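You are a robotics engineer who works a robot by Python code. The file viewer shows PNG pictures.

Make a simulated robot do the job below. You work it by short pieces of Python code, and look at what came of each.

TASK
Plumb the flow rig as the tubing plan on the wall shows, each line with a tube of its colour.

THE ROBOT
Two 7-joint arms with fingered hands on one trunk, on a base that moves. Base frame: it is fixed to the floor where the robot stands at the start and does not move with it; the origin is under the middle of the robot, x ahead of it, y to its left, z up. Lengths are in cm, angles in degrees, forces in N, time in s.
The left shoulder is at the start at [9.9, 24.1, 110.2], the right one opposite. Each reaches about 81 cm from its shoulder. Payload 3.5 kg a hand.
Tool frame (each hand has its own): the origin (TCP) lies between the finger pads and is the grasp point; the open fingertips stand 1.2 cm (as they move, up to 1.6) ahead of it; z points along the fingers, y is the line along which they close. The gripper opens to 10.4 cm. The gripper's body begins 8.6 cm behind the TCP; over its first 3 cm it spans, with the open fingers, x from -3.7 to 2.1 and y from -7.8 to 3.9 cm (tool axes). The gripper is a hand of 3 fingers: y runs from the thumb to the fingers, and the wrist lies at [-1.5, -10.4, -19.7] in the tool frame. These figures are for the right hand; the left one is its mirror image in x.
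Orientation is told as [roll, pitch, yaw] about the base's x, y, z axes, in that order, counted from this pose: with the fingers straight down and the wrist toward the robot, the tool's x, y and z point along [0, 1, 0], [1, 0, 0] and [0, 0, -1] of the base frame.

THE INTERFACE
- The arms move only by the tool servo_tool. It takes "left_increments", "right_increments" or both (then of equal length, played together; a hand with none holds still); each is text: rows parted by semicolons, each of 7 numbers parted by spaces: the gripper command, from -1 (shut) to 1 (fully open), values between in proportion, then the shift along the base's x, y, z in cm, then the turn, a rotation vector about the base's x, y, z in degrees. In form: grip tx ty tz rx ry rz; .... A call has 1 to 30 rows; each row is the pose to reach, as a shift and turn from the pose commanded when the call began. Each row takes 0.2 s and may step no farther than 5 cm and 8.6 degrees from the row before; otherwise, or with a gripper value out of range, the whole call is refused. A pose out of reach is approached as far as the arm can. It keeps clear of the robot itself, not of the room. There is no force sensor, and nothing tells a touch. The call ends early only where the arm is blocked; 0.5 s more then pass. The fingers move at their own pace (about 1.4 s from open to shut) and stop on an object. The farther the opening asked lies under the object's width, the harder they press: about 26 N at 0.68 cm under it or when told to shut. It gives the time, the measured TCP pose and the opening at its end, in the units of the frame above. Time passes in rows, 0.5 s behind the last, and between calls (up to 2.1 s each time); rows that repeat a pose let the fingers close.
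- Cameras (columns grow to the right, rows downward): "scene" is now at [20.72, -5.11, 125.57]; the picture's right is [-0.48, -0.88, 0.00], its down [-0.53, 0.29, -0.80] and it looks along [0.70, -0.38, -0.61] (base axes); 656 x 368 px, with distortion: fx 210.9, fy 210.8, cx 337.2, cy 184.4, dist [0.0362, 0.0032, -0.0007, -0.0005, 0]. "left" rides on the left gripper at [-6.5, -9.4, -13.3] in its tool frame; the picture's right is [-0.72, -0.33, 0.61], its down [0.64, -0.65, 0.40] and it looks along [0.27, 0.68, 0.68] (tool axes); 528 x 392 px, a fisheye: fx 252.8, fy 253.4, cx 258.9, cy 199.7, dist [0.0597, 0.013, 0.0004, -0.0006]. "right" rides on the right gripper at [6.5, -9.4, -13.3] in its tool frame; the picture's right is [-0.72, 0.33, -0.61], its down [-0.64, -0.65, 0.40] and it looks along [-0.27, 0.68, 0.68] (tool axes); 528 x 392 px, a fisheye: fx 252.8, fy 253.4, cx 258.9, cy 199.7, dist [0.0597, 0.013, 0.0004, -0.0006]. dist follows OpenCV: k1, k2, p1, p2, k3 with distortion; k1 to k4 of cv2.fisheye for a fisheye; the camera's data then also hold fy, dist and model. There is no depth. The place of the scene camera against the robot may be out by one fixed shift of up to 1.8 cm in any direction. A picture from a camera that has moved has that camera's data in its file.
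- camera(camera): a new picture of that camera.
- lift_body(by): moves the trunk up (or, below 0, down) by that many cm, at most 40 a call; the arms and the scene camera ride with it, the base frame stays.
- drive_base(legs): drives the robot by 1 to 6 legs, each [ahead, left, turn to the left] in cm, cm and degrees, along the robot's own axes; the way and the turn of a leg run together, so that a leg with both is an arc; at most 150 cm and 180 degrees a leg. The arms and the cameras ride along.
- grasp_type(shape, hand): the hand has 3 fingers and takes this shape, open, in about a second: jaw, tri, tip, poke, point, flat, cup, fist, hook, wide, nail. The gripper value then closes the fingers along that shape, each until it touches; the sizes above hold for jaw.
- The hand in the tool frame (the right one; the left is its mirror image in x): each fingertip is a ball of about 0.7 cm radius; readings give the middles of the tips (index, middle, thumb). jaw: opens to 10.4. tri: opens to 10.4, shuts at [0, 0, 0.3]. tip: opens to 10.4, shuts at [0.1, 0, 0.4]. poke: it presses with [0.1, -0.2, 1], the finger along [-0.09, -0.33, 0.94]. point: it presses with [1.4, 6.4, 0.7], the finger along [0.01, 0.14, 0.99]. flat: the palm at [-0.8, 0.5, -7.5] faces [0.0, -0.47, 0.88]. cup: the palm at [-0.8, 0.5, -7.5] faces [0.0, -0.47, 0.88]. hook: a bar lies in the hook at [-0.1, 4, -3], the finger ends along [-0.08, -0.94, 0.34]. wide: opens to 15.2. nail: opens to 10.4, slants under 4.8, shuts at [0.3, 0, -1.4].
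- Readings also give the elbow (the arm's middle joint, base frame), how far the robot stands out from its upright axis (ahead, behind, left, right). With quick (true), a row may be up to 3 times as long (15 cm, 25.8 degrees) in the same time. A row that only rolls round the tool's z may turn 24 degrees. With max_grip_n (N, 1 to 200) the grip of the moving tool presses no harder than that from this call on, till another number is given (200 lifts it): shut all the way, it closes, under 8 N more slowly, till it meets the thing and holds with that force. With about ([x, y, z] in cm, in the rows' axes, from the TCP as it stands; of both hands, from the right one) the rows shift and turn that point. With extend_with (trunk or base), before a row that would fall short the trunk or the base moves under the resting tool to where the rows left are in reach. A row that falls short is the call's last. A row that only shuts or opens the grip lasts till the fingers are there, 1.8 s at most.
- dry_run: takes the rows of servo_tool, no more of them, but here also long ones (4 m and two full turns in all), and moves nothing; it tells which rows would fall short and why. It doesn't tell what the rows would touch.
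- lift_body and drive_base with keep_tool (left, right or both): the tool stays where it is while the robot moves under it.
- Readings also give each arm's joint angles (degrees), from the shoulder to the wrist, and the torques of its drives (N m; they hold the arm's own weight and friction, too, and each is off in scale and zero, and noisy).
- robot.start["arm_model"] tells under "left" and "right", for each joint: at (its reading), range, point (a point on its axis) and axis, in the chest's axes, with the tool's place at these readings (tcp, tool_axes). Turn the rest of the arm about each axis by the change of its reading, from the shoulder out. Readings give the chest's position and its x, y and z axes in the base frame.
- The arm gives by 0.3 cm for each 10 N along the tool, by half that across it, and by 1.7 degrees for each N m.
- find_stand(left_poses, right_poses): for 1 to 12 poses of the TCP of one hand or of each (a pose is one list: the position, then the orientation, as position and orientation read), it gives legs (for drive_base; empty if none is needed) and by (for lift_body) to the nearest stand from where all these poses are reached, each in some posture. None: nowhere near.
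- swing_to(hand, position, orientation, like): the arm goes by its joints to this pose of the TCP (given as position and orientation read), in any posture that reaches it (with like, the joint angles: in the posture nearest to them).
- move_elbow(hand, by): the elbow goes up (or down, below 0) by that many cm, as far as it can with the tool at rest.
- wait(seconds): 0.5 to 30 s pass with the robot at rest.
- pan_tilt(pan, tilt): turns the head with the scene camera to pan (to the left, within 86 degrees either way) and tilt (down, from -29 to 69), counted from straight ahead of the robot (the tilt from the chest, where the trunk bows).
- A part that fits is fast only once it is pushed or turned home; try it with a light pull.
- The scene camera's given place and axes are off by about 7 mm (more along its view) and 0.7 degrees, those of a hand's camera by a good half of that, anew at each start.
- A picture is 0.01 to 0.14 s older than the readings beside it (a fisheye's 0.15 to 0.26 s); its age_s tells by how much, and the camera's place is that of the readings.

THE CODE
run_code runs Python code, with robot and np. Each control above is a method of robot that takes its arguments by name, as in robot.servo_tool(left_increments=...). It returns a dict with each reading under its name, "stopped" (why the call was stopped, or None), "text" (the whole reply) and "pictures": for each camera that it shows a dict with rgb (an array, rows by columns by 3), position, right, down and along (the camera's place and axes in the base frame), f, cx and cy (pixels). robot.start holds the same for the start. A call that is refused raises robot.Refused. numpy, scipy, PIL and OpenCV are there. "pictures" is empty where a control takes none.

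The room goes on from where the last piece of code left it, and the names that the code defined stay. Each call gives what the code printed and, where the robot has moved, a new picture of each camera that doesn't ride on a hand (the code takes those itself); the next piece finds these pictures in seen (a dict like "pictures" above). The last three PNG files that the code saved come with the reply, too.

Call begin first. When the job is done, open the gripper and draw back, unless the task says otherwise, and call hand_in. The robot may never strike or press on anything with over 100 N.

Request:
begin()

```text
The code runs in /workdir/runs/start0.
t: 0.0
left_position: [45.15, -3.39, 133.16]
left_orientation: [0.0, 0.0, 0.0]
left_width: 10.35
left_shape: jaw
left_fingertips: [[-0.59, 5.75, 0.27], [1.12, 5.9, 0.37], [-0.06, -5.82, 0.18]]
left_joint angles: [154.5, -7.4, -70.2, 45.4, -91.8, 112.8, -125.0]
left_joint torques: [9.39, 5.02, 2.34, -2.38, -0.31, -0.41, 0.05]
left_elbow: [27.6, 17.4, 134.03]
right_position: [33.95, -38.08, 122.3]
right_orientation: [-0.1, 0.0, 0.1]
right_width: 10.38
right_shape: jaw
right_fingertips: [[0.56, 5.85, 0.25], [-1.15, 5.94, 0.37], [-0.06, -5.9, 0.21]]
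right_joint angles: [48.5, 128.5, 8.3, 110.0, 128.4, -82.7, 20.7]
right_joint torques: [1.44, 6.98, 3.71, -3.55, -0.17, 0.51, 0.08]
right_elbow: [1.3, -47.49, 126.96]
trunk travel left (down, up): [-20.0, 55.4]
robot x, y, heading: [0.1, 0.13, 0.1]
stands out: [52.7, 24.0, 30.0, 54.9]
chest position: [7.91, 0.04, 110.63]
chest axes: [[0.9752, 0.0, -0.2213], [0.0, 1.0, 0.0], [0.2213, 0.0, 0.9752]]
head pan, tilt: [-28.4, 37.3]
at 0 s; pictures: scene
```

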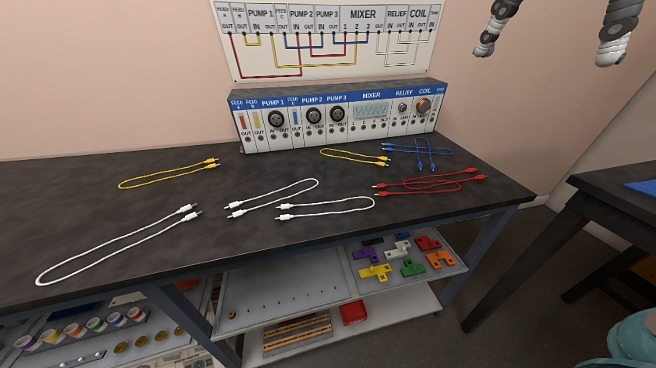

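```python
import pprint
from PIL import Image
s=robot.start
for k,v in s.items():
    if k=='pictures':
        for c,p in v.items():
            print(c,{a:b for a,b in p.items() if a!='rgb'})
    elif k!='text':
        print(k,v)
im=Image.fromarray(s['pictures']['scene']['rgb'])
im.crop((200,0,500,220)).resize((1500,1100),Image.LANCZOS).save('a.png')
```

```text
stopped None
t 0.0
left_position [45.15, -3.39, 133.16]
left_orientation [0.0, 0.0, 0.0]
left_width 10.35
left_shape jaw
left_fingertips [[-0.59, 5.75, 0.27], [1.12, 5.9, 0.37], [-0.06, -5.82, 0.18]]
left_joint angles [154.5, -7.4, -70.2, 45.4, -91.8, 112.8, -125.0]
left_joint torques [9.39, 5.02, 2.34, -2.38, -0.31, -0.41, 0.05]
left_elbow [27.6, 17.4, 134.03]
right_position [33.95, -38.08, 122.3]
right_orientation [-0.1, 0.0, 0.1]
right_width 10.38
right_shape jaw
right_fingertips [[0.56, 5.85, 0.25], [-1.15, 5.94, 0.37], [-0.06, -5.9, 0.21]]
right_joint angles [48.5, 128.5, 8.3, 110.0, 128.4, -82.7, 20.7]
right_joint torques [1.44, 6.98, 3.71, -3.55, -0.17, 0.51, 0.08]
right_elbow [1.3, -47.49, 126.96]
trunk travel left (down, up) [-20.0, 55.4]
robot x, y, heading [0.1, 0.13, 0.1]
stands out [52.7, 24.0, 30.0, 54.9]
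chest position [7.91, 0.04, 110.63]
chest axes [[0.9752, 0.0, -0.2213], [0.0, 1.0, 0.0], [0.2213, 0.0, 0.9752]]
head pan, tilt [-28.4, 37.3]
scene {'position': array([ 20.72,  -5.11, 125.57]), 'right': array([-0.4754, -0.8798,  0.    ]), 'down': array([-0.5332,  0.2881, -0.7955]), 'along': array([ 0.6998, -0.3781, -0.606 ]), 'f': 210.9, 'cx': 337.2, 'cy': 184.4, 'fy': 210.8, 'dist': array([ 0.0362,  0.0032, -0.0007, -0.0005,  0.    ]), 'model': 'radial', 'age_s': 0.08}
right {'position': array([ 24.61, -31.47, 135.49]), 'right': array([ 0.327 , -0.7185,  0.6138]), 'down': array([-0.6517, -0.6417, -0.4041]), 'along': array([ 0.6844, -0.2679, -0.6781]), 'f': 252.8, 'cx': 258.9, 'cy': 199.7, 'fy': 253.4, 'dist': array([ 0.0597,  0.013 ,  0.0004, -0.0006]), 'model': 'fisheye', 'age_s': 0.201}
left {'position': array([ 35.52,  -9.81, 146.5 ]), 'right': array([-0.3266, -0.7189, -0.6136]), 'down': array([-0.6527,  0.6411, -0.4036]), 'along': array([ 0.6835,  0.2687, -0.6787]), 'f': 252.8, 'cx': 258.9, 'cy': 199.7, 'fy': 253.4, 'dist': array([ 0.0597,  0.013 ,  0.0004, -0.0006]), 'model': 'fisheye', 'age_s': 0.226}
arm_model {'left': {'at': [154.55, -7.39, -70.23, 45.39, -91.76, 112.84, -125.01], 'range': [[-66.0, 170.0], [-23.0, 147.0], [-147.0, 147.0], [2.0, 144.0], [-164.0, 164.0], [-115.0, 115.0], [-172.0, 172.0]], 'point': [[2.0, 17.35, 0.0], [2.0, 24.05, 0.0], [5.86, 22.89, 8.1], [13.83, 17.49, 27.11], [15.82, 12.39, 34.7], [16.67, -1.9, 47.09], [20.87, -1.9, 43.54]], 'axis': [[0.0, -1.0, 0.0], [-0.9029, 0.0, 0.4298], [-0.4262, 0.1286, -0.8954], [0.8311, -0.3354, -0.4437], [-0.045, 0.7547, -0.6546], [0.5286, 0.574, 0.6254], [-0.7637, 0.0, 0.6455]], 'slides': [False, False, False, False, False, False, False], 'tcp': [31.23, -3.41, 30.17], 'tool_axes': [[-0.0002, 1.0, -0.0003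], [0.9752, 0.0002, 0.2214], [0.2214, -0.0002, -0.9752]]}, 'right': {'at': [48.51, 128.5, 8.26, 109.97, 128.45, -82.66, 20.72], 'range': [[-66.0, 170.0], [-23.0, 147.0], [-147.0, 147.0], [2.0, 144.0], [-164.0, 164.0], [-115.0, 115.0], [-172.0, 172.0]], 'point': [[2.0, -17.35, 0.0], [2.0, -24.05, 0.0], [-2.22, -31.13, 3.73], [-10.42, -47.4, 14.78], [-4.92, -46.3, 22.27], [8.27, -39.65, 34.12], [12.46, -39.64, 30.57]], 'axis': [[0.0, -1.0, 0.0], [-0.6625, 0.0, -0.7491], [-0.4663, -0.7826, 0.4124], [-0.6753, 0.616, 0.4055], [0.6963, 0.3513, 0.6259], [0.2295, -0.9352, 0.2696], [0.7635, 0.0012, -0.6458]], 'slides': [False, False, False, False, False, False, False], 'tcp': [22.81, -38.11, 17.19], 'tool_axes': [[-0.0011, 1.0, 0.0005], [0.9753, 0.0009, 0.2211], [0.2211, 0.0008, -0.9753]]}}
at 0 s; pictures: a.png
```

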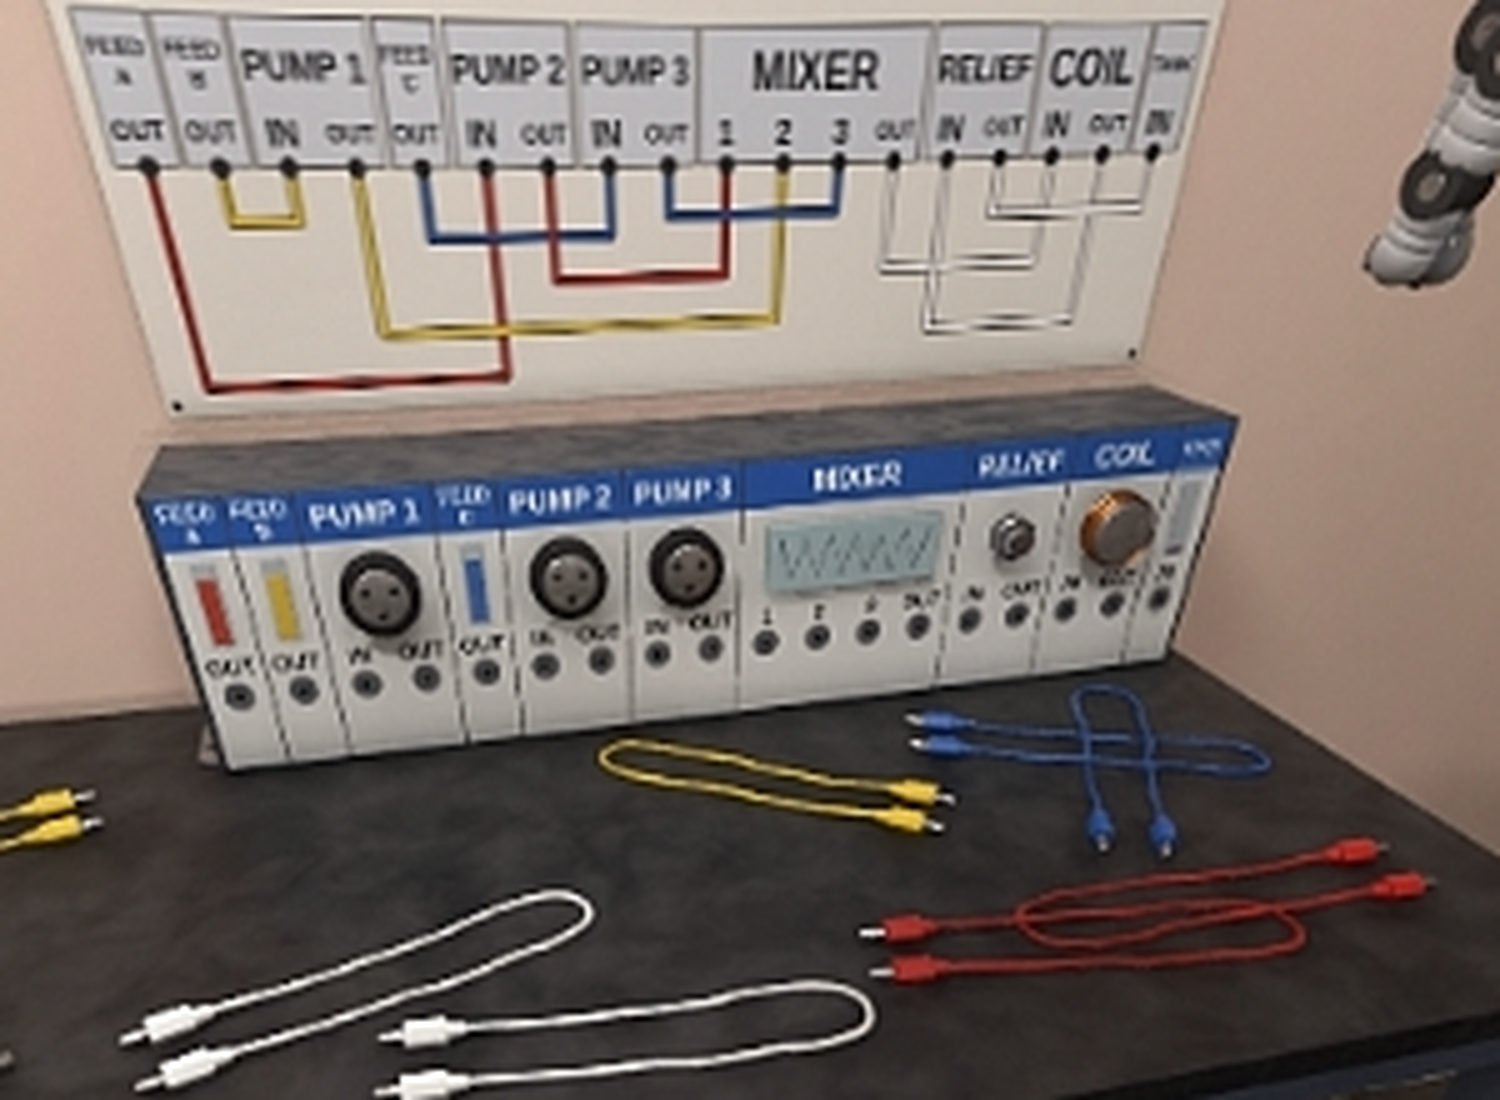

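```python
import cv2, time
from scipy.spatial.transform import Rotation as Rot
def cam(c):
    r=robot.camera(camera=c)
    return r['pictures'][c]
def save(p,name,crop=None,scale=2):
    im=Image.fromarray(p['rgb'])
    if crop: im=im.crop(crop)
    im.resize((int(im.width*scale),int(im.height*scale)),Image.LANCZOS).save(name)
pl=cam('left');pr=cam('right')
save(pl,'l.png');save(pr,'r.png')
P0=s['pictures']['scene']
robot.pan_tilt(pan=-20,tilt=10)
p=cam('scene'); save(p,'s.png')
P1=p
```

```text
at 1 s; pictures: scene, l.png, r.png, s.png
```

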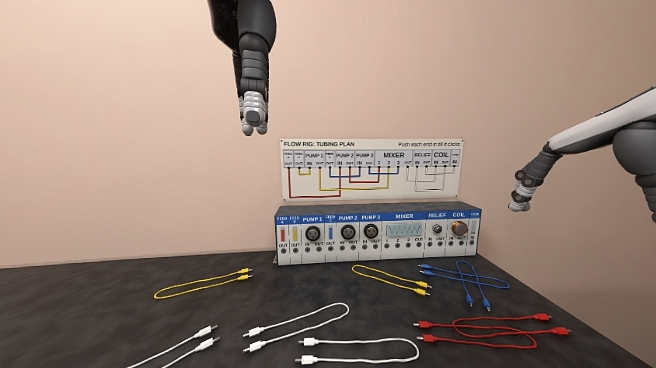

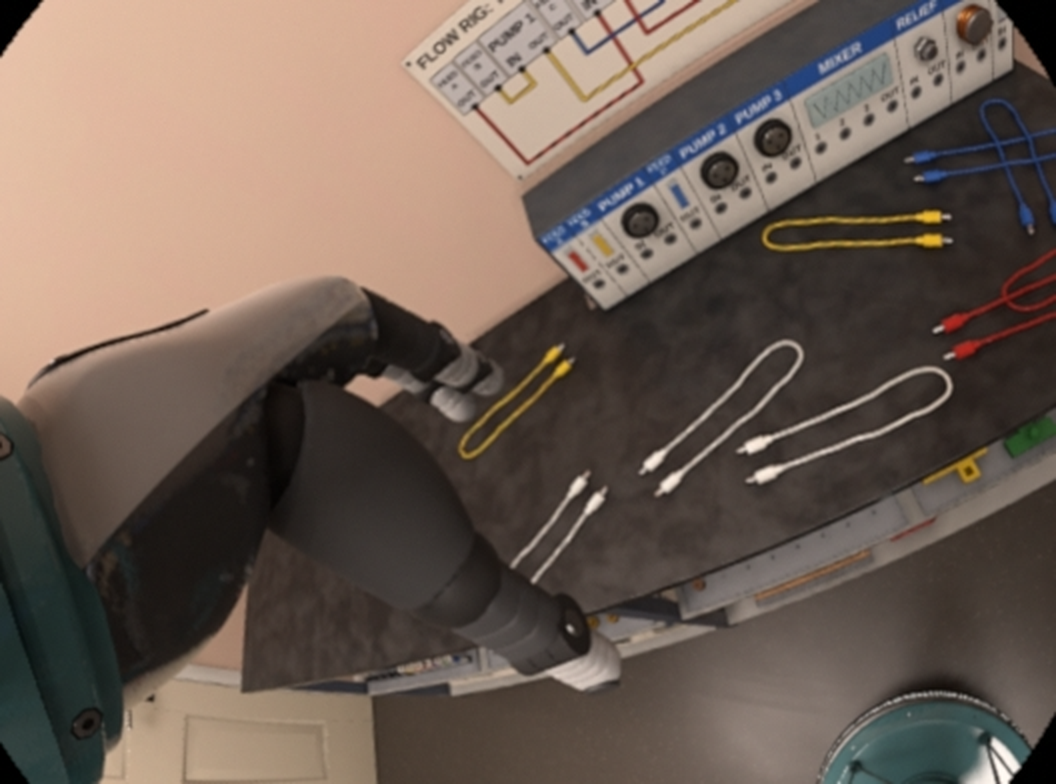

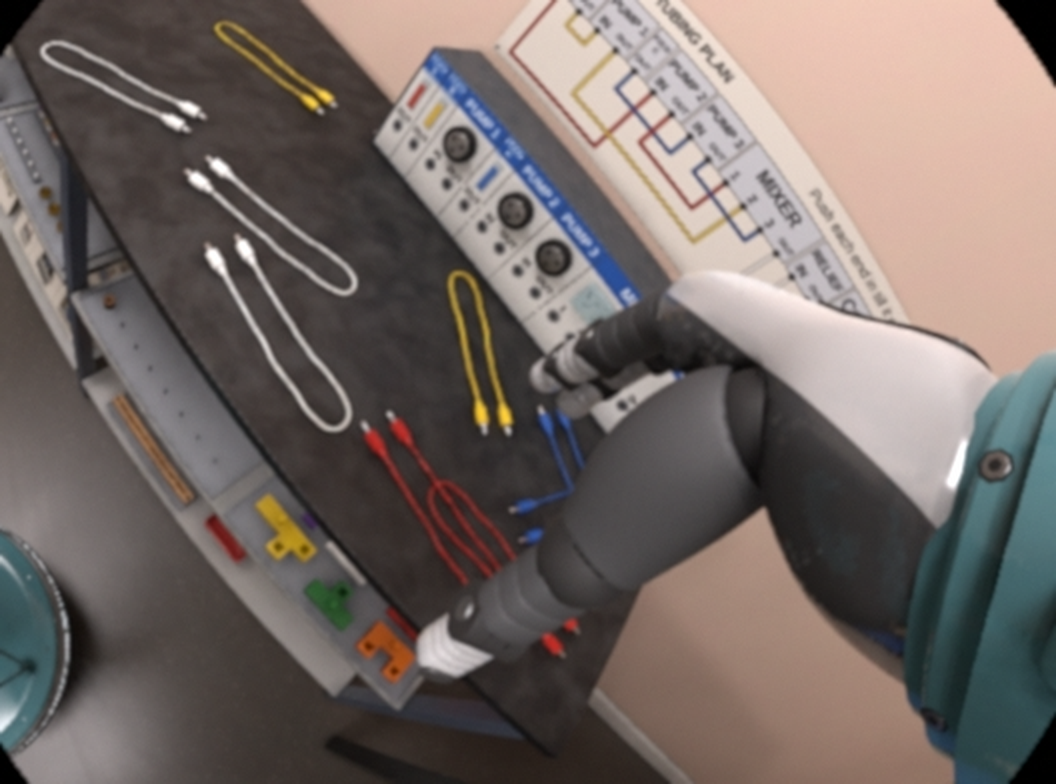

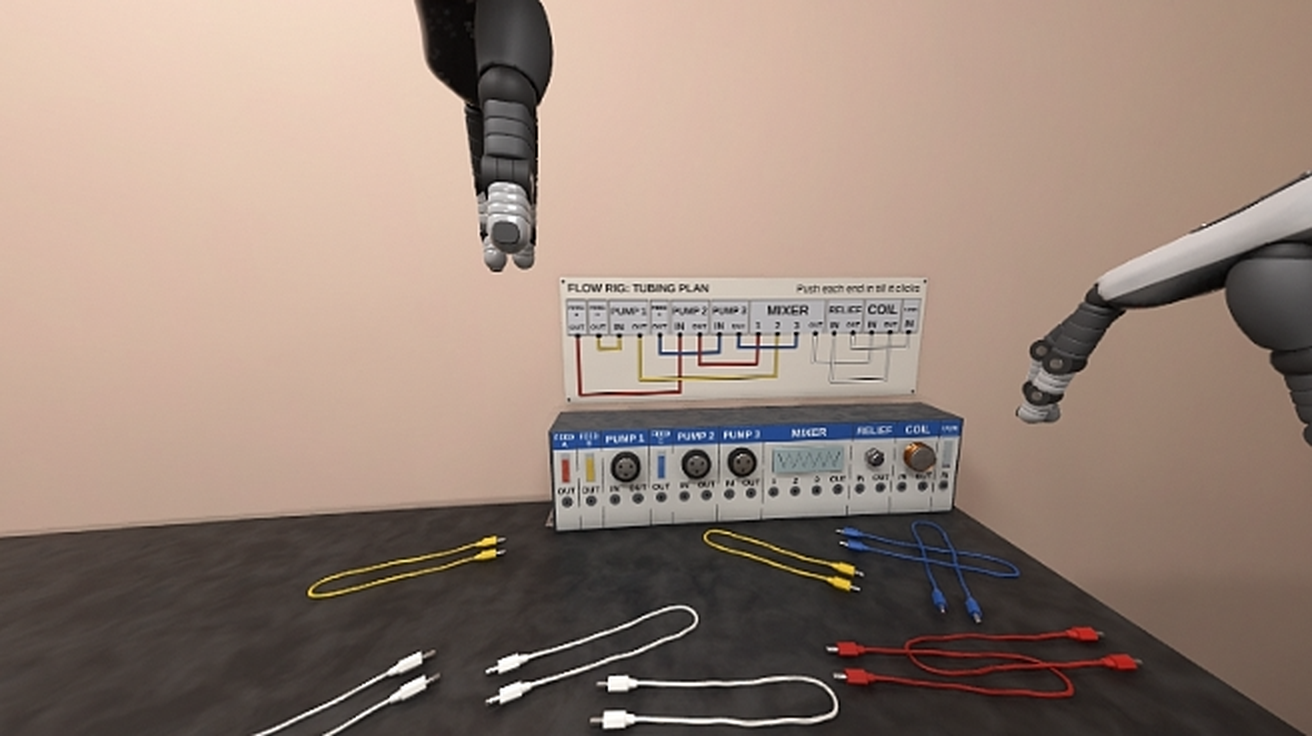

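```python
def Rc(p): return np.array([p['right'],p['down'],p['along']],float).T
def Kc(p): return np.array([[p['f'],0,p['cx']],[0,p['fy'],p['cy']],[0,0,1.]])
def ray(p,uv):
    uv=np.array(uv,float).reshape(-1,1,2)
    if p['model']=='fisheye':
        x=(uv[:,0,0]-p['cx'])/p['f']; y=(uv[:,0,1]-p['cy'])/p['fy']
        td=np.hypot(x,y); th=td.copy(); k=p['dist']
        for i in range(20):
            th=td/(1+k[0]*th**2+k[1]*th**4+k[2]*th**6+k[3]*th**8)
        s_=np.sin(th)/np.maximum(td,1e-9)
        d=np.stack([x*s_,y*s_,np.cos(th)],1)
    else:
        n=cv2.undistortPoints(uv,Kc(p),np.array(p['dist'])).reshape(-1,2)
        d=np.c_[n,np.ones(len(n))]; d/=np.linalg.norm(d,axis=1)[:,None]
    d=d@Rc(p).T
    return d[0] if len(d)==1 else d
def proj(p,X):
    X=np.array(X,float); sh=X.shape
    c=(X.reshape(-1,3)-p['position'])@Rc(p)
    if p['model']=='fisheye':
        r=np.hypot(c[:,0],c[:,1]); th=np.arctan2(r,c[:,2]); k=p['dist']
        td=th*(1+k[0]*th**2+k[1]*th**4+k[2]*th**6+k[3]*th**8)
        u=p['cx']+p['f']*td*c[:,0]/np.maximum(r,1e-9); v=p['cy']+p['fy']*td*c[:,1]/np.maximum(r,1e-9)
    else:
        x=c[:,0]/c[:,2];y=c[:,1]/c[:,2];r2=x*x+y*y;k=p['dist']
        f=1+k[0]*r2+k[1]*r2**2+k[4]*r2**3
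        xd=x*f+2*k[2]*x*y+k[3]*(r2+2*x*x); yd=y*f+k[2]*(r2+2*y*y)+2*k[3]*x*y
        u=p['cx']+p['f']*xd; v=p['cy']+p['fy']*yd
    return np.stack([u,v],1).reshape(sh[:-1]+(2,))
def tri(obs):
    A=np.zeros((3,3));b=np.zeros(3)
    for p,uv in obs:
        d=ray(p,uv);M=np.eye(3)-np.outer(d,d);A+=M;b+=M@p['position']
    X=np.linalg.solve(A,b)
    return X,[np.round(proj(p,X)-np.array(uv),1) for p,uv in obs]
def onz(p,uv,z):
    d=ray(p,uv); 
    t=(z-p['position'][2])/d[...,2]
    return p['position']+d*np.array(t)[...,None]
np.set_printoptions(precision=2,suppress=True,linewidth=150)
f=lambda x,y:(200+x/5-.4,y/5-.4)
h=lambda x,y:(x/2-.25,y/2-.25)
print('port1',tri([(P0,f(238,696)),(pl,h(599,284)),(pr,h(398,125)),(P1,h(567,502))]))
print('port10',tri([(P0,f(765,642)),(pl,h(820,148)),(pr,h(553,316)),(P1,h(774,492))]))
print('port18',tri([(P0,f(1158,598)),(pl,h(1001,44)),(P1,h(943,486))]))
print('corner',tri([(P0,f(228,769)),(pl,h(605,309)),(pr,h(375,141)),(P1,h(557,530))]))
print('white',tri([(P0,f(425,1032)),(pl,h(757,444)),(pr,h(245,252)),(P1,h(620,684))]))
print('red',tri([(P0,f(905,928)),(pl,h(955,322)),(pr,h(402,432)),(P1,h(850,650))]))
```

```text
port1 (array([95.18, -9.88, 93.8 ]), [array([-0.8, -0.4]), array([1.4, 0.5]), array([ 2. , -1.6]), array([-0.2,  1.7])])
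port10 (array([ 85.75, -47.1 ,  93.82]), [array([ 0.4, -0. ]), array([-0.3,  0.8]), array([ 1.7, -1.9]), array([0.7, 1.5])])
port18 (array([ 76.72, -78.66,  94.65]), [array([ 0.7, -0.6]), array([-2.1,  0.8]), array([1.4, 0.4])])
corner (array([95.69, -7.93, 88.42]), [array([-0.8, -0.4]), array([1.5, 0.5]), array([ 2. , -1.7]), array([-0.3,  1.9])])
white (array([ 61.18, -12.01,  89.02]), [array([0.1, 0.4]), array([ 1.1, -0.7]), array([ 1.7, -3.7]), array([0.5, 4.4])])
red (array([ 56.46, -38.87,  88.96]), [array([1.4, 0.4]), array([-1.2, -1.1]), array([ 0.4, -3.4]), array([2.4, 3.4])])
at 1 s; pictures: none, as the robot has not moved
```

```python
PS=[P0,P1]
ims=[]
for pan,tilt in [(30,40),(-15,65),(-75,45),(80,45)]:
    robot.pan_tilt(pan=pan,tilt=tilt)
    p=cam('scene');PS.append(p);ims.append(p['rgb'])
Image.fromarray(np.vstack([np.hstack(ims[:2]),np.hstack(ims[2:])])).save('a.png')
for uv in [(0,313),(300,243),(535,196),(437,130),(0,160)]:
    print(uv,onz(P0,uv,87.5))
r=robot.pan_tilt(pan=-15,tilt=35)
```

```text
(0, 313) [60.45 33.19 87.5 ]
(300, 243) [ 50.   -11.73  87.5 ]
(535, 196) [ 34.71 -73.34  87.5 ]
(437, 130) [ 78.65 -86.71  87.5 ]
(0, 160) [126.27  58.72  87.5 ]
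at 11 s; pictures: scene, a.png
```

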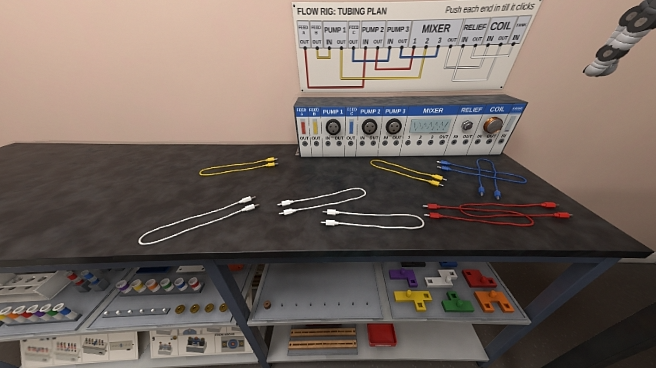

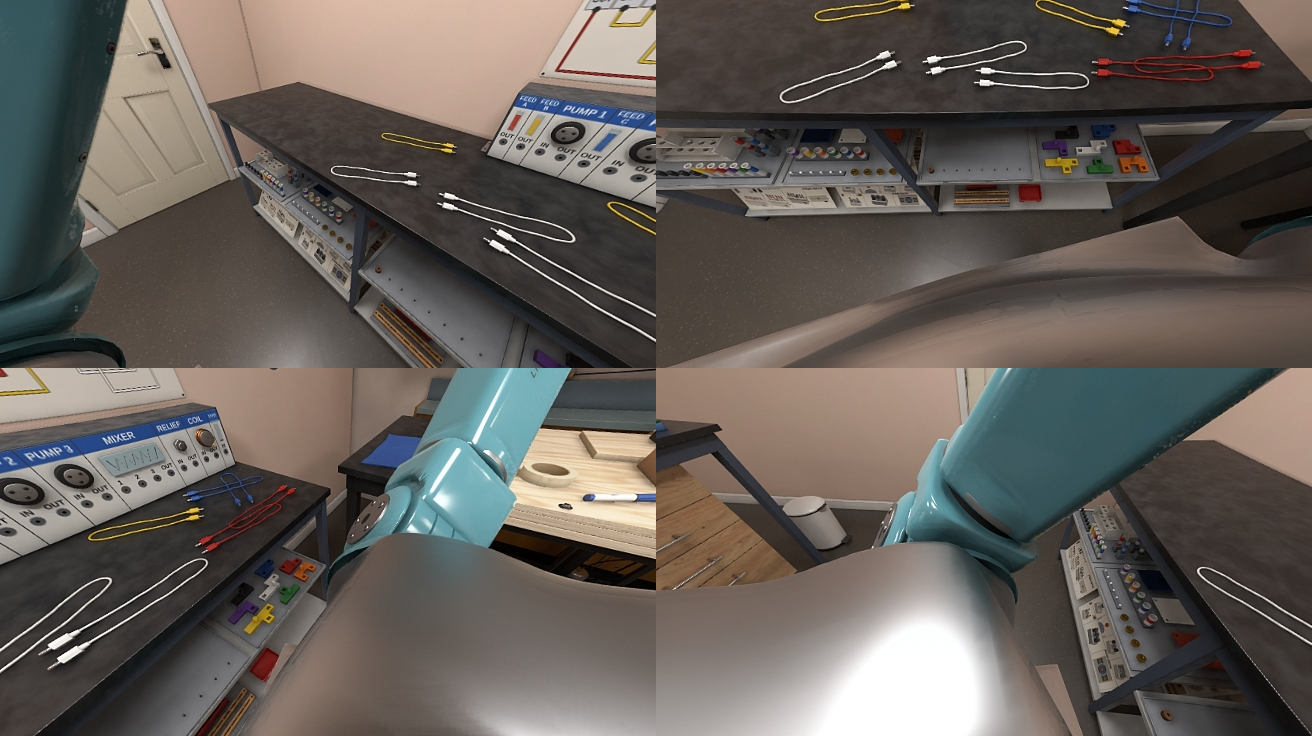

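```python
R0=np.array([[0,1,0],[1,0,0],[0,0,-1.]]).T
def o2R(o): return Rot.from_euler('xyz',o,degrees=True).as_matrix()@R0
def R2o(R): return Rot.from_matrix(R@R0.T).as_euler('xyz',degrees=True)
def rv(v): return Rot.from_rotvec(np.array(v,float),degrees=True).as_matrix()
def vr(R): return Rot.from_matrix(R).as_rotvec(degrees=True)
ST=dict(r)
print(r['text'])
grip={'left':1.0,'right':1.0}
def upd(r):
    global ST
    ST.update({k:v for k,v in r.items() if k!='pictures'})
    if r.get('stopped'): print('STOPPED:',r['stopped'])
    return r
def pose(h): return np.array(ST[h+'_position'],float),o2R(ST[h+'_orientation'])
r=upd(robot.drive_base(legs=[[0,0,-14]]))
print(r['text'])
r=robot.dry_run(right_increments='1 20 0 -15 0 0 0')
print(r)
```

```text
t: 11.0
left_position: [45.15, -3.39, 133.16]
left_orientation: [0.0, 0.0, 0.0]
left_width: 10.35
left_shape: jaw
left_fingertips: [[-0.59, 5.75, 0.27], [1.12, 5.9, 0.37], [-0.06, -5.82, 0.18]]
left_joint angles: [154.5, -7.4, -70.2, 45.4, -91.8, 112.8, -125.0]
left_joint torques: [9.2, 4.93, 2.51, -2.59, -0.32, -0.4, 0.08]
left_elbow: [27.6, 17.4, 134.03]
right_position: [33.95, -38.08, 122.3]
right_orientation: [-0.1, 0.0, 0.1]
right_width: 10.38
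right_shape: jaw
right_fingertips: [[0.56, 5.85, 0.25], [-1.15, 5.94, 0.37], [-0.06, -5.9, 0.21]]
right_joint angles: [48.5, 128.5, 8.3, 110.0, 128.4, -82.7, 20.7]
right_joint torques: [1.42, 6.74, 3.59, -3.63, -0.15, 0.47, 0.08]
right_elbow: [1.3, -47.49, 126.96]
trunk travel left (down, up): [-20.0, 55.4]
robot x, y, heading: [0.1, 0.13, 0.1]
stands out: [52.7, 24.0, 30.0, 54.9]
chest position: [7.91, 0.04, 110.63]
chest axes: [[0.9752, 0.0, -0.2213], [0.0, 1.0, 0.0], [0.2213, 0.0, 0.9752]]
head pan, tilt: [-14.9, 35.0]
t: 12.1
left_position: [42.75, -14.51, 133.04]
left_orientation: [0.1, 0.0, -14.3]
left_width: 10.35
left_shape: jaw
left_fingertips: [[-0.59, 5.75, 0.27], [1.12, 5.9, 0.37], [-0.06, -5.82, 0.18]]
left_joint angles: [154.6, -7.5, -70.3, 45.3, -91.8, 112.9, -125.1]
left_joint torques: [8.98, 5.64, 2.27, -2.32, -0.31, -0.42, 0.16]
left_elbow: [30.74, 10.18, 134.12]
right_position: [23.46, -45.46, 122.3]
right_orientation: [0.2, -0.1, -14.3]
right_width: 10.38
right_shape: jaw
right_fingertips: [[0.56, 5.85, 0.25], [-1.15, 5.94, 0.37], [-0.06, -5.9, 0.21]]
right_joint angles: [48.6, 128.4, 8.2, 110.0, 128.4, -82.6, 20.7]
right_joint torques: [0.89, 7.33, 3.84, -3.46, -0.17, 0.48, 0.09]
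right_elbow: [-10.41, -46.24, 127.27]
trunk travel left (down, up): [-20.0, 55.4]
robot x, y, heading: [0.14, 0.4, -14.3]
stands out: [52.7, 24.0, 29.9, 55.0]
chest position: [7.68, -1.99, 110.58]
chest axes: [[0.9449, -0.2414, -0.221], [0.2476, 0.9689, 0.0006], [0.2139, -0.0553, 0.9753]]
head pan, tilt: [-14.9, 35.0]
{'stopped': None, 'text': 'every row is in reach\nright fingertips at the last pose, as now bent (base frame): [[49.3, -46.2, 107.0], [49.0, -47.9, 106.9], [37.8, -43.9, 107.1]]', 'every row is in reach': '', 'right fingertips at the last pose, as now bent (base frame)': [[49.3, -46.2, 107.0], [49.0, -47.9, 106.9], [37.8, -43.9, 107.1]], 'pictures': {}}
at 12 s; pictures: scene
```

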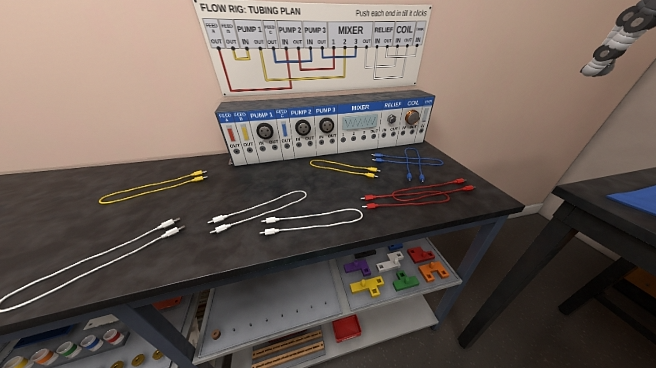

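```python
AM=robot.start['arm_model']
def chest(st=None):
    st=st or ST
    return np.array(st['chest position'],float),np.array(st['chest axes'],float).T
def fk(h,q,ch=None,pts=False):
    m=AM[h];R=np.eye(3);t=np.zeros(3);P=[];A=[]
    for i in range(7):
        a=np.array(m['axis'][i]);a=a/np.linalg.norm(a);p=np.array(m['point'][i])
        P.append(R@p+t);A.append(R@a)
        Ri=rv(a*(q[i]-m['at'][i])); ti=p-Ri@p
        t=R@ti+t;R=R@Ri
    X=R@np.array(m['tcp'])+t; RT=R@np.array(m['tool_axes']).T
    c,C=ch or chest()
    if pts: return c+C@X,C@RT,np.array(P)@C.T+c,np.array(A)@C.T
    return c+C@X,C@RT
for h_ in ['left','right']:
    X,R=fk(h_,ST[h_+'_joint angles']);print(X,R2o(R),pose(h_)[0])
CMD={'left':pose('left'),'right':pose('right')}
def rows_to(p0,Ra,wps,g0,step=3.0,ang=6.0):
    rows=[];pc,Rcur=p0,Ra
    for wp in wps:
        p,R=np.array(wp[0],float),wp[1]; g=wp[2] if len(wp)>2 and wp[2] is not None else g0; g0=g
        w=vr(R@Rcur.T)
        n=max(1,int(np.ceil(max(np.linalg.norm(p-pc)/step,np.linalg.norm(w)/ang)-1e-6)))
        for i in range(1,n+1):
            rows.append((g,pc+(p-pc)*i/n,rv(w*i/n)@Rcur))
        pc,Rcur=p,R
    return rows
def fmt(rows,p0,Ra):
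    return '; '.join('%.4f %.3f %.3f %.3f %.3f %.3f %.3f'%(g,*(p-p0),*vr(R@Ra.T)) for g,p,R in rows)
def play(h,rows,**kw):
    r=None
    for i in range(0,len(rows),30):
        ch=rows[i:i+30]
        r=upd(robot.servo_tool(**{h+'_increments':fmt(ch,*CMD[h])},**kw))
        grip[h]=ch[-1][0]
        if r.get('stopped'):
            CMD[h]=pose(h); print(r['text'][:600]); return r
        CMD[h]=(ch[-1][1],ch[-1][2])
    return r
def err(h):
    p,R=pose(h); return p-CMD[h][0],vr(R@CMD[h][1].T)
def move(h,p=None,R=None,g=None,step=3.0,ang=6.0,hold=0,**kw):
    p=CMD[h][0] if p is None else np.array(p,float); R=CMD[h][1] if R is None else R
    rows=rows_to(*CMD[h],[(p,R,g)],grip[h],step,ang)
    rows+= [rows[-1]]*hold
    return play(h,rows,**kw)
def sync():
    for h in ['left','right']: CMD[h]=pose(h)
r=move('right',[48,-35,110],o2R([0,0,0]))
print(r['text'],r['pictures'].keys(),err('right'))
p=cam('right');save(p,'r.png');HR=[pr,p]
```

```text
[ 42.78 -14.51 133.09] [  0.19  -0.05 -14.3 ] [ 42.75 -14.51 133.04]
[ 23.49 -45.39 122.27] [  0.13  -0.11 -14.23] [ 23.46 -45.46 122.3 ]
t: 14.6
left_position: [42.85, -14.49, 133.08]
left_orientation: [0.0, 0.0, -14.4]
left_width: 10.35
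left_shape: jaw
left_fingertips: [[-0.59, 5.75, 0.27], [1.12, 5.9, 0.37], [-0.06, -5.82, 0.18]]
left_joint angles: [154.9, -7.6, -70.2, 44.8, -91.8, 112.9, -125.3]
left_joint torques: [9.01, 4.65, 2.53, -2.3, -0.29, -0.44, 0.12]
left_elbow: [31.01, 9.88, 133.87]
right_position: [48.05, -34.98, 109.88]
right_orientation: [-0.3, 0.1, 0.1]
right_width: 10.37
right_shape: jaw
right_fingertips: [[0.56, 5.85, 0.25], [-1.15, 5.94, 0.37], [-0.06, -5.9, 0.21]]
right_joint angles: [-15.1, 138.5, 43.6, 102.9, 111.7, -52.9, 33.7]
right_joint torques: [11.03, 4.15, 4.82, -3.5, -0.29, 0.52, 0.04]
right_elbow: [11.84, -47.06, 130.29]
right joints allow a turn about the tool's z of: [60.0, -90.0]
trunk travel left (down, up): [-20.0, 55.4]
robot x, y, heading: [0.14, 0.4, -14.4]
stands out: [63.1, 24.0, 30.0, 50.3]
chest position: [7.8, -1.95, 110.53]
chest axes: [[0.9443, -0.242, -0.2228], [0.2482, 0.9687, 0.0], [0.2159, -0.0553, 0.9749]]
head pan, tilt: [-14.9, 35.0] dict_keys([]) (array([ 0.05,  0.02, -0.12]), array([-0.3,  0.1,  0.1]))
at 15 s; pictures: scene, r.png
```

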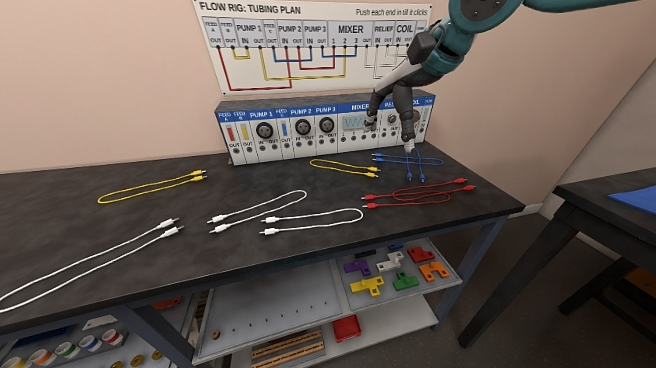

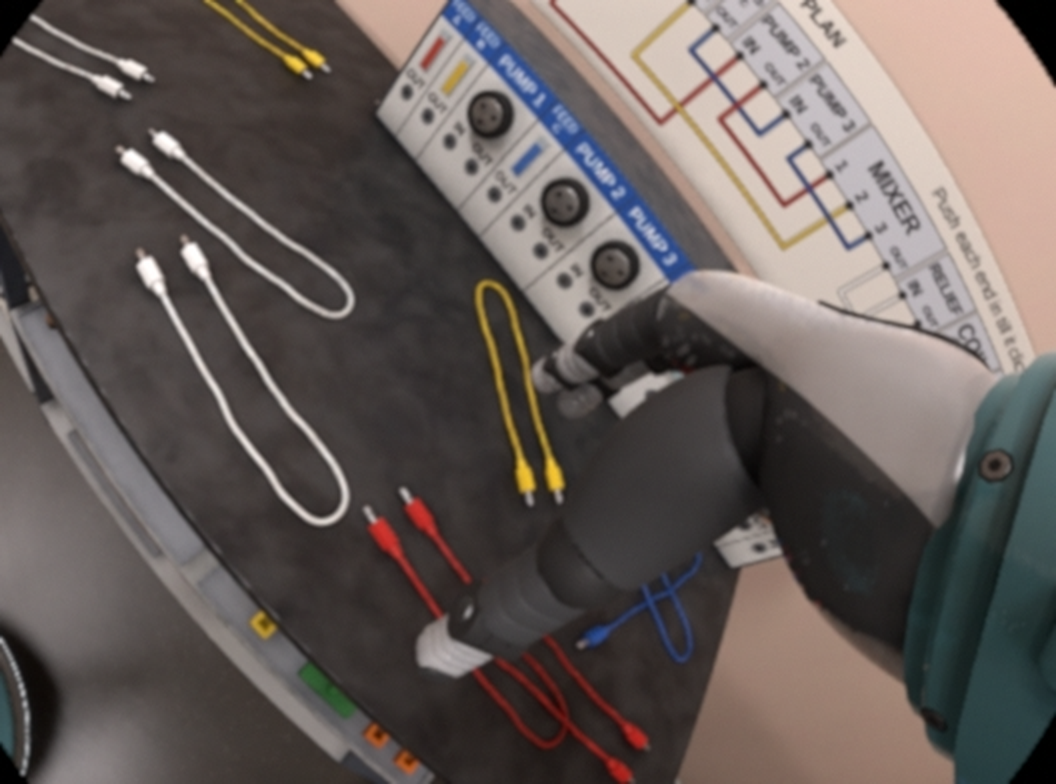

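```python
r=upd(robot.lift_body(by=8)); sync()
r=move('right',[52,-28,101],o2R([0,0,20]))
p=cam('right');HR.append(p)
r=move('right',[54,-22,94.5],o2R([0,0,45]))
print(ST['right_joint angles'],ST['right_elbow'],ST['chest position'],err('right'))
p=cam('right');save(p,'r.png');HR.append(p)
```

```text
[-65.9, 146.9, 63.2, 90.0, 103.1, -35.3, 1.1] [22.72, -45.21, 124.18] [4.87, -1.18, 118.56] (array([-0.96, -1.86,  2.43]), array([ 0.21, -0.09, -8.3 ]))
at 19 s; pictures: scene, r.png
```

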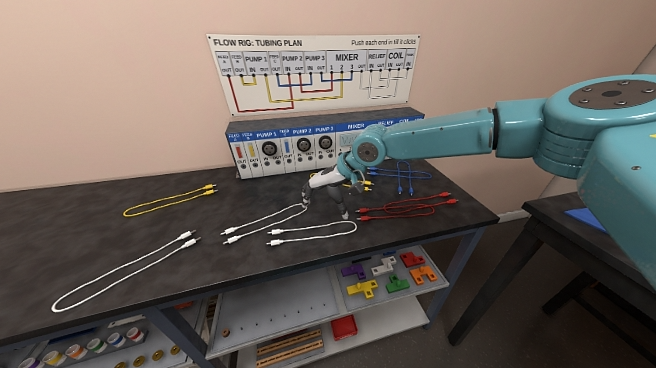

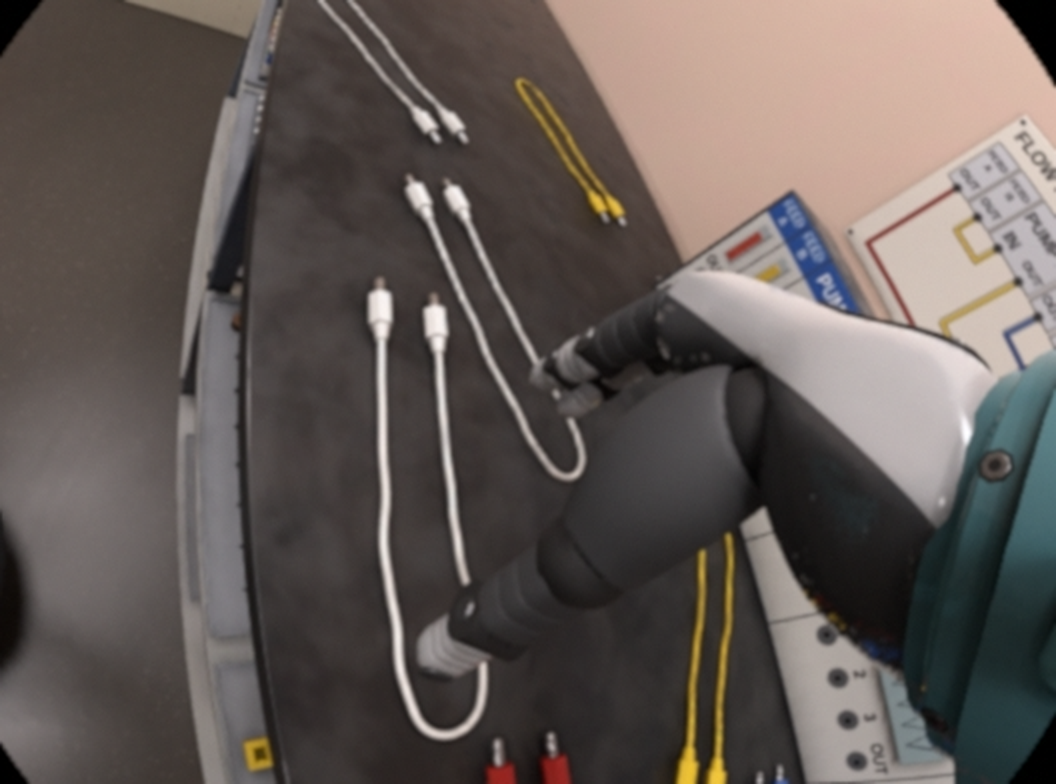

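```python
print(r['text'])
print([k for k in r])
from scipy.optimize import least_squares
def ik(h,p,R,q0,ch=None,w=0.0):
    rg=np.array(AM[h]['range'],float);mid=rg.mean(1);hw=(rg[:,1]-rg[:,0])/2
    q0=np.clip(q0,rg[:,0]+1e-3,rg[:,1]-1e-3)
    def fun(q):
        X,RT=fk(h,q,ch)
        return np.r_[X-p,vr(RT@R.T)*0.3,w*((q-mid)/hw)**3,0.001*(q-q0)]
    s_=least_squares(fun,q0,bounds=(rg[:,0],rg[:,1]),max_nfev=60)
    e=np.linalg.norm(s_.fun[:6]);return s_.x,e,np.min(np.minimum(s_.x-rg[:,0],rg[:,1]-s_.x))
def iks(h,p,R,ch=None,n=16,w=0.1):
    rg=np.array(AM[h]['range'],float);out=[];rs=np.random.RandomState(0)
    for i in range(n):
        q,e,m=ik(h,np.array(p,float),R,rs.uniform(rg[:,0],rg[:,1]),ch,w)
        if e<0.2 and not any(np.abs(q-o[0]).max()<15 for o in out): out.append((q,e,m))
    return sorted(out,key=lambda o:-o[2])
t=time.time()
for o in [[0,0,45],[0,0,76]]:
    print(o)
    for q,e,m in iks('right',[54,-22,94.5],o2R(o)): print(q.round(0),round(e,2),round(m),fk('right',q,pts=True)[2][3])
print(time.time()-t)
```

```text
t: 19.4
left_position: [42.74, -14.36, 141.15]
left_orientation: [0.0, 0.0, -14.4]
left_width: 10.35
left_shape: jaw
left_fingertips: [[-0.59, 5.75, 0.27], [1.12, 5.9, 0.37], [-0.06, -5.82, 0.18]]
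left_joint angles: [150.9, -10.2, -76.6, 36.4, -89.1, 108.6, -131.5]
left_joint torques: [9.21, 5.76, 1.69, -2.59, -0.24, -0.51, 0.1]
left_elbow: [27.5, 9.54, 142.2]
right_position: [53.04, -23.86, 96.93]
right_orientation: [0.1, -0.2, 36.7]
right_width: 10.37
right_shape: jaw
right_fingertips: [[0.56, 5.85, 0.25], [-1.15, 5.94, 0.37], [-0.06, -5.9, 0.21]]
right_joint angles: [-65.9, 146.9, 63.2, 90.0, 103.1, -35.3, 1.1]
right_joint torques: [15.54, 1.13, 5.73, -1.85, 0.06, 0.42, 0.1]
right_elbow: [22.72, -45.21, 124.18]
right hand out of reach, approached as far as the arm can: row 4 (row 4: joint 1, 2 at its end (1 is at the shoulder); short by 1.2 cm and 3.0 degrees)
right joints allow a turn about the tool's z of: [20.0, 0.0]
trunk travel left (down, up): [-28.0, 47.4]
robot x, y, heading: [0.13, 0.4, -14.4]
stands out: [63.6, 24.0, 30.2, 45.9]
chest position: [4.87, -1.18, 118.56]
chest axes: [[0.9587, -0.2457, -0.1433], [0.2482, 0.9687, -0.0003], [0.1389, -0.0353, 0.9897]]
head pan, tilt: [-14.9, 35.0]
['stopped', 'text', 't', 'left_position', 'left_orientation', 'left_width', 'left_shape', 'left_fingertips', 'left_joint angles', 'left_joint torques', 'left_elbow', 'right_position', 'right_orientation', 'right_width', 'right_shape', 'right_fingertips', 'right_joint angles', 'right_joint torques', 'right_elbow', 'right hand out of reach, approached as far as the arm can', "right joints allow a turn about the tool's z of", 'trunk travel left (down, up)', 'robot x, y, heading', 'stands out', 'chest position', 'chest axes', 'head pan, tilt', 'pictures']
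[0, 0, 45]
[ 74.  27. -59.  83.  74. -69. -13.] 0.0 46 [ 23.24 -42.66 108.16]
[ 65.  21. -43.  83.  63. -79. -18.] 0.0 36 [ 23.24 -39.82 104.33]
[ 56.   6. -20.  83.  44. -94. -28.] 0.0 21 [ 23.64 -33.3  100.18]
[  53.  -12.    2.   83.   20. -104.  -45.] 0.0 11 [ 24.57 -24.82  99.48]
[ 108.   29. -113.   83.  -69.   37.  165.] 0.0 7 [ 24.29 -43.78 121.88]
[0, 0, 76]
[ 98.  23. -99.  61. -53.  62. 117.] 0.0 46 [ 26.52 -41.01 117.86]
[ 76.  18. -53.  61.  87. -83. -56.] 0.0 32 [ 26.16 -38.7  108.95]
[  65.  -15.   14.   61.   19. -113.  -78.] 0.0 2 [ 27.84 -24.76 104.57]
[  69.  -23.   31.   61.   -1. -115.  -89.] 0.0 0 [ 28.49 -21.3  106.49]
7.32192850112915
at 19 s; pictures: none, as the robot has not moved
```

```python
def short(r): return [ (k,v) for k,v in r.items() if 'out of reach' in k]
def play(h,rows,**kw):
    r=None
    for i in range(0,len(rows),30):
        ch=rows[i:i+30]
        r=upd(robot.servo_tool(**{h+'_increments':fmt(ch,*CMD[h])},**kw))
        grip[h]=ch[-1][0]
        if r.get('stopped') or short(r):
            CMD[h]=pose(h); raise RuntimeError('short/stop: %s %s'%(r.get('stopped'),short(r)))
        CMD[h]=(ch[-1][1],ch[-1][2])
    return r
def swing(h,p,R,like=None):
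    kw={} if like is None else {'like':[float(x) for x in like]}
    r=upd(robot.swing_to(hand=h,position=[float(x) for x in p],orientation=[float(x) for x in R2o(R)],**kw))
    CMD[h]=pose(h); 
    if np.linalg.norm(CMD[h][0]-p)<0.4: CMD[h]=(np.array(p,float),R)
    print(h,ST[h+'_joint angles'],ST[h+'_position'],ST[h+'_orientation'],'elbow',ST[h+'_elbow'])
    return r
sync()
r=move('right',[45,-35,118],o2R([0,0,15]))
for o in [[0,0,-60]]:
    for q,e,m in iks('left',[50,15,118],o2R(o)): print(q.round(0),round(e,2),round(m),fk('left',q,pts=True)[2][3])
for q,e,m in iks('right',[45,-35,115],o2R([0,0,45])): print(q.round(0),round(e,2),round(m),fk('right',q,pts=True)[2][3])
```

```text
[ 91.  60. -40. 108.  99. -96.   4.] 0.0 19 [ 35.23  41.99 118.48]
[  4. 141.  10. 108. -19.  45. 143.] 0.0 6 [ 22.05  38.59 141.68]
[ 161.   64. -129.  108.  -56.   64.  172.] 0.01 0 [ 27.69  44.79 130.97]
[ 163.  -23.  132.  108. -108.  -83. -108.] 0.0 0 [ 23.97   8.62 143.38]
[ 90.  45. -44.  90.  94. -94. -15.] 0.0 21 [ 17.9  -50.05 117.18]
[124.  54. -97.  90. -60.  70. 157.] 0.0 15 [ 12.98 -51.41 127.  ]
[  81.   35.  -24.   90.   81. -108.  -16.] 0.0 7 [ 21.18 -46.89 113.16]
[147. -23. 131.  90.  81.  89.  71.] 0.0 0 [ 23.02 -20.58 138.58]
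[ 147.  -23.  131.   90.  -99.  -89. -109.] 0.0 0 [ 23.02 -20.58 138.57]
at 22 s; pictures: scene
```

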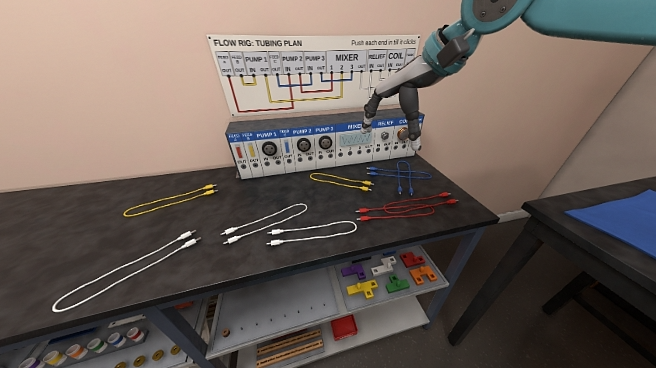

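```python
r=swing('left',[55,12,115],o2R([0,0,-70]),like=[85,45,-45,95,95,-90,-10])
r=swing('right',[48,-35,112],o2R([0,0,45]),like=[90,45,-44,90,94,-94,-15])
p=cam('right');HR.append(p);save(p,'r.png')
p=cam('left');HL=[pl,p];save(p,'l.png')
```

```text
left [96.4, 55.6, -54.6, 95.5, 101.8, -87.7, -12.6] [54.93, 12.0, 115.1] [-0.3, -0.2, -70.2] elbow [37.13, 39.48, 119.06]
right [87.0, 41.7, -44.1, 85.2, 90.0, -92.1, -19.2] [48.01, -35.11, 111.9] [-0.1, -0.1, 45.0] elbow [19.5, -48.95, 115.75]
at 31 s; pictures: scene, r.png, l.png
```

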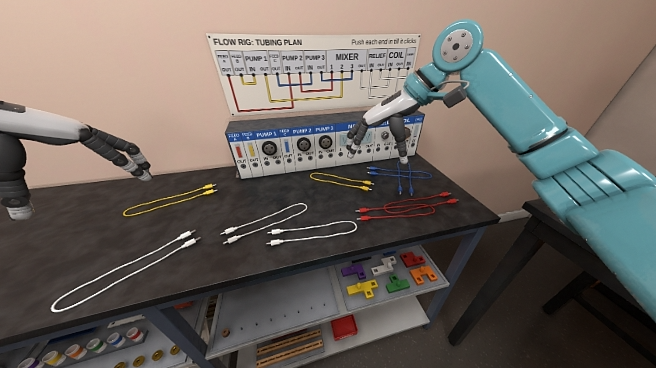

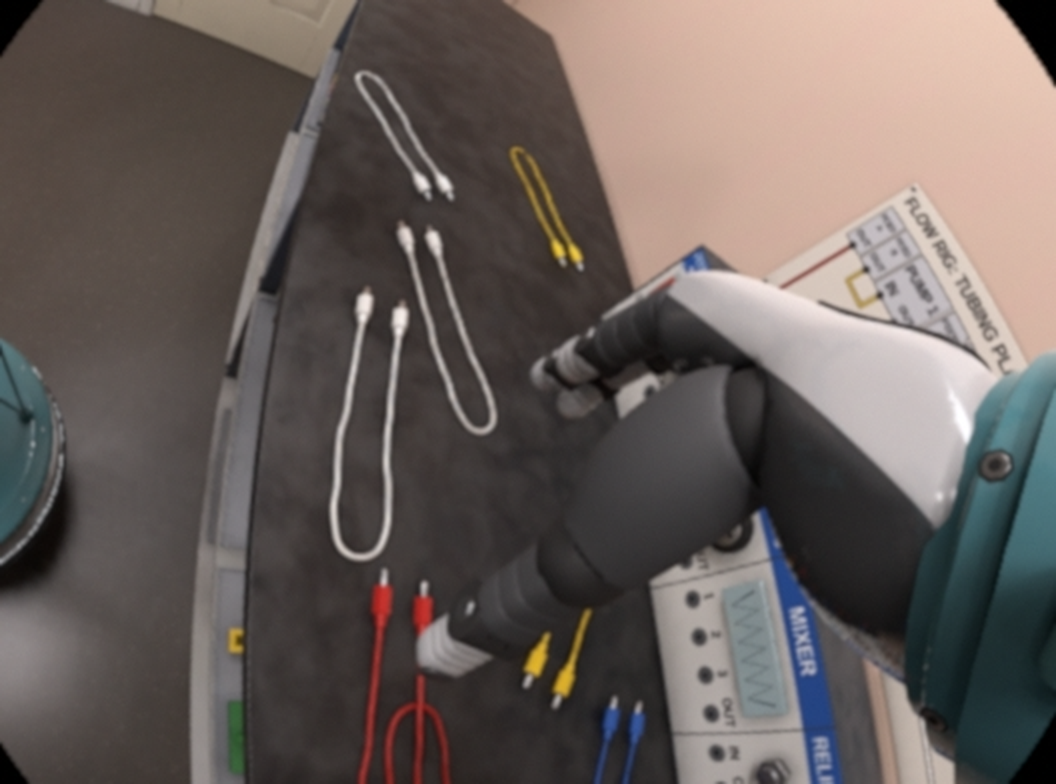

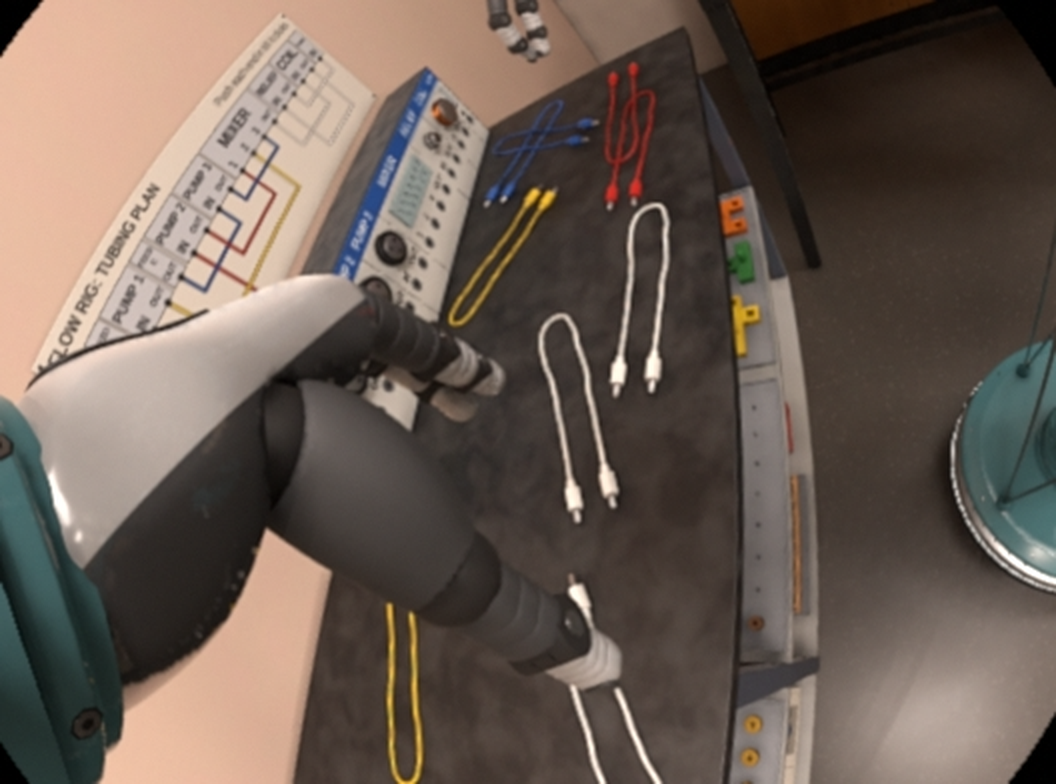

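```python
def shot(h):
    r=upd(robot.camera(camera=h)); p=r['pictures'][h]
    p['tool']=pose(h) if h!='scene' else None; p['cam']=h
    return p
r=move('right',[61,-13,94],o2R([0,0,60]))
robot.wait(seconds=0.5)
p=shot('right');HR.append(p);save(p,'r.png',(120,120,360,340),5)
print(ST['right_joint angles'],err('right'))
print({a:b for a,b in p.items() if a!='rgb'})
r=move('right',[63,-12,93],rv([20,0,0])@o2R([0,0,0]))
robot.wait(seconds=0.5)
p=shot('right');HR.append(p);save(p,'r2.png')
```

```text
[81.8, -0.8, -55.3, 41.2, 77.2, -70.4, -43.0] (array([-0.03,  0.22,  0.  ]), array([ 0.09, -0.05,  0.1 ]))
{'position': array([ 50.7 , -17.49, 107.03]), 'right': array([ 0.78, -0.08,  0.61]), 'down': array([ 0.23, -0.88, -0.41]), 'along': array([ 0.58,  0.46, -0.68]), 'f': 252.8, 'cx': 258.9, 'cy': 199.7, 'fy': 253.4, 'dist': array([ 0.06,  0.01,  0.  , -0.  ]), 'model': 'fisheye', 'age_s': 0.202, 'tool': (array([ 60.97, -12.78,  94.  ]), array([[-0.87,  0.5 ,  0.  ],
       [ 0.5 ,  0.87,  0.  ],
       [ 0.  ,  0.  , -1.  ]])), 'cam': 'right'}
at 37 s; pictures: scene, r.png, r2.png
```

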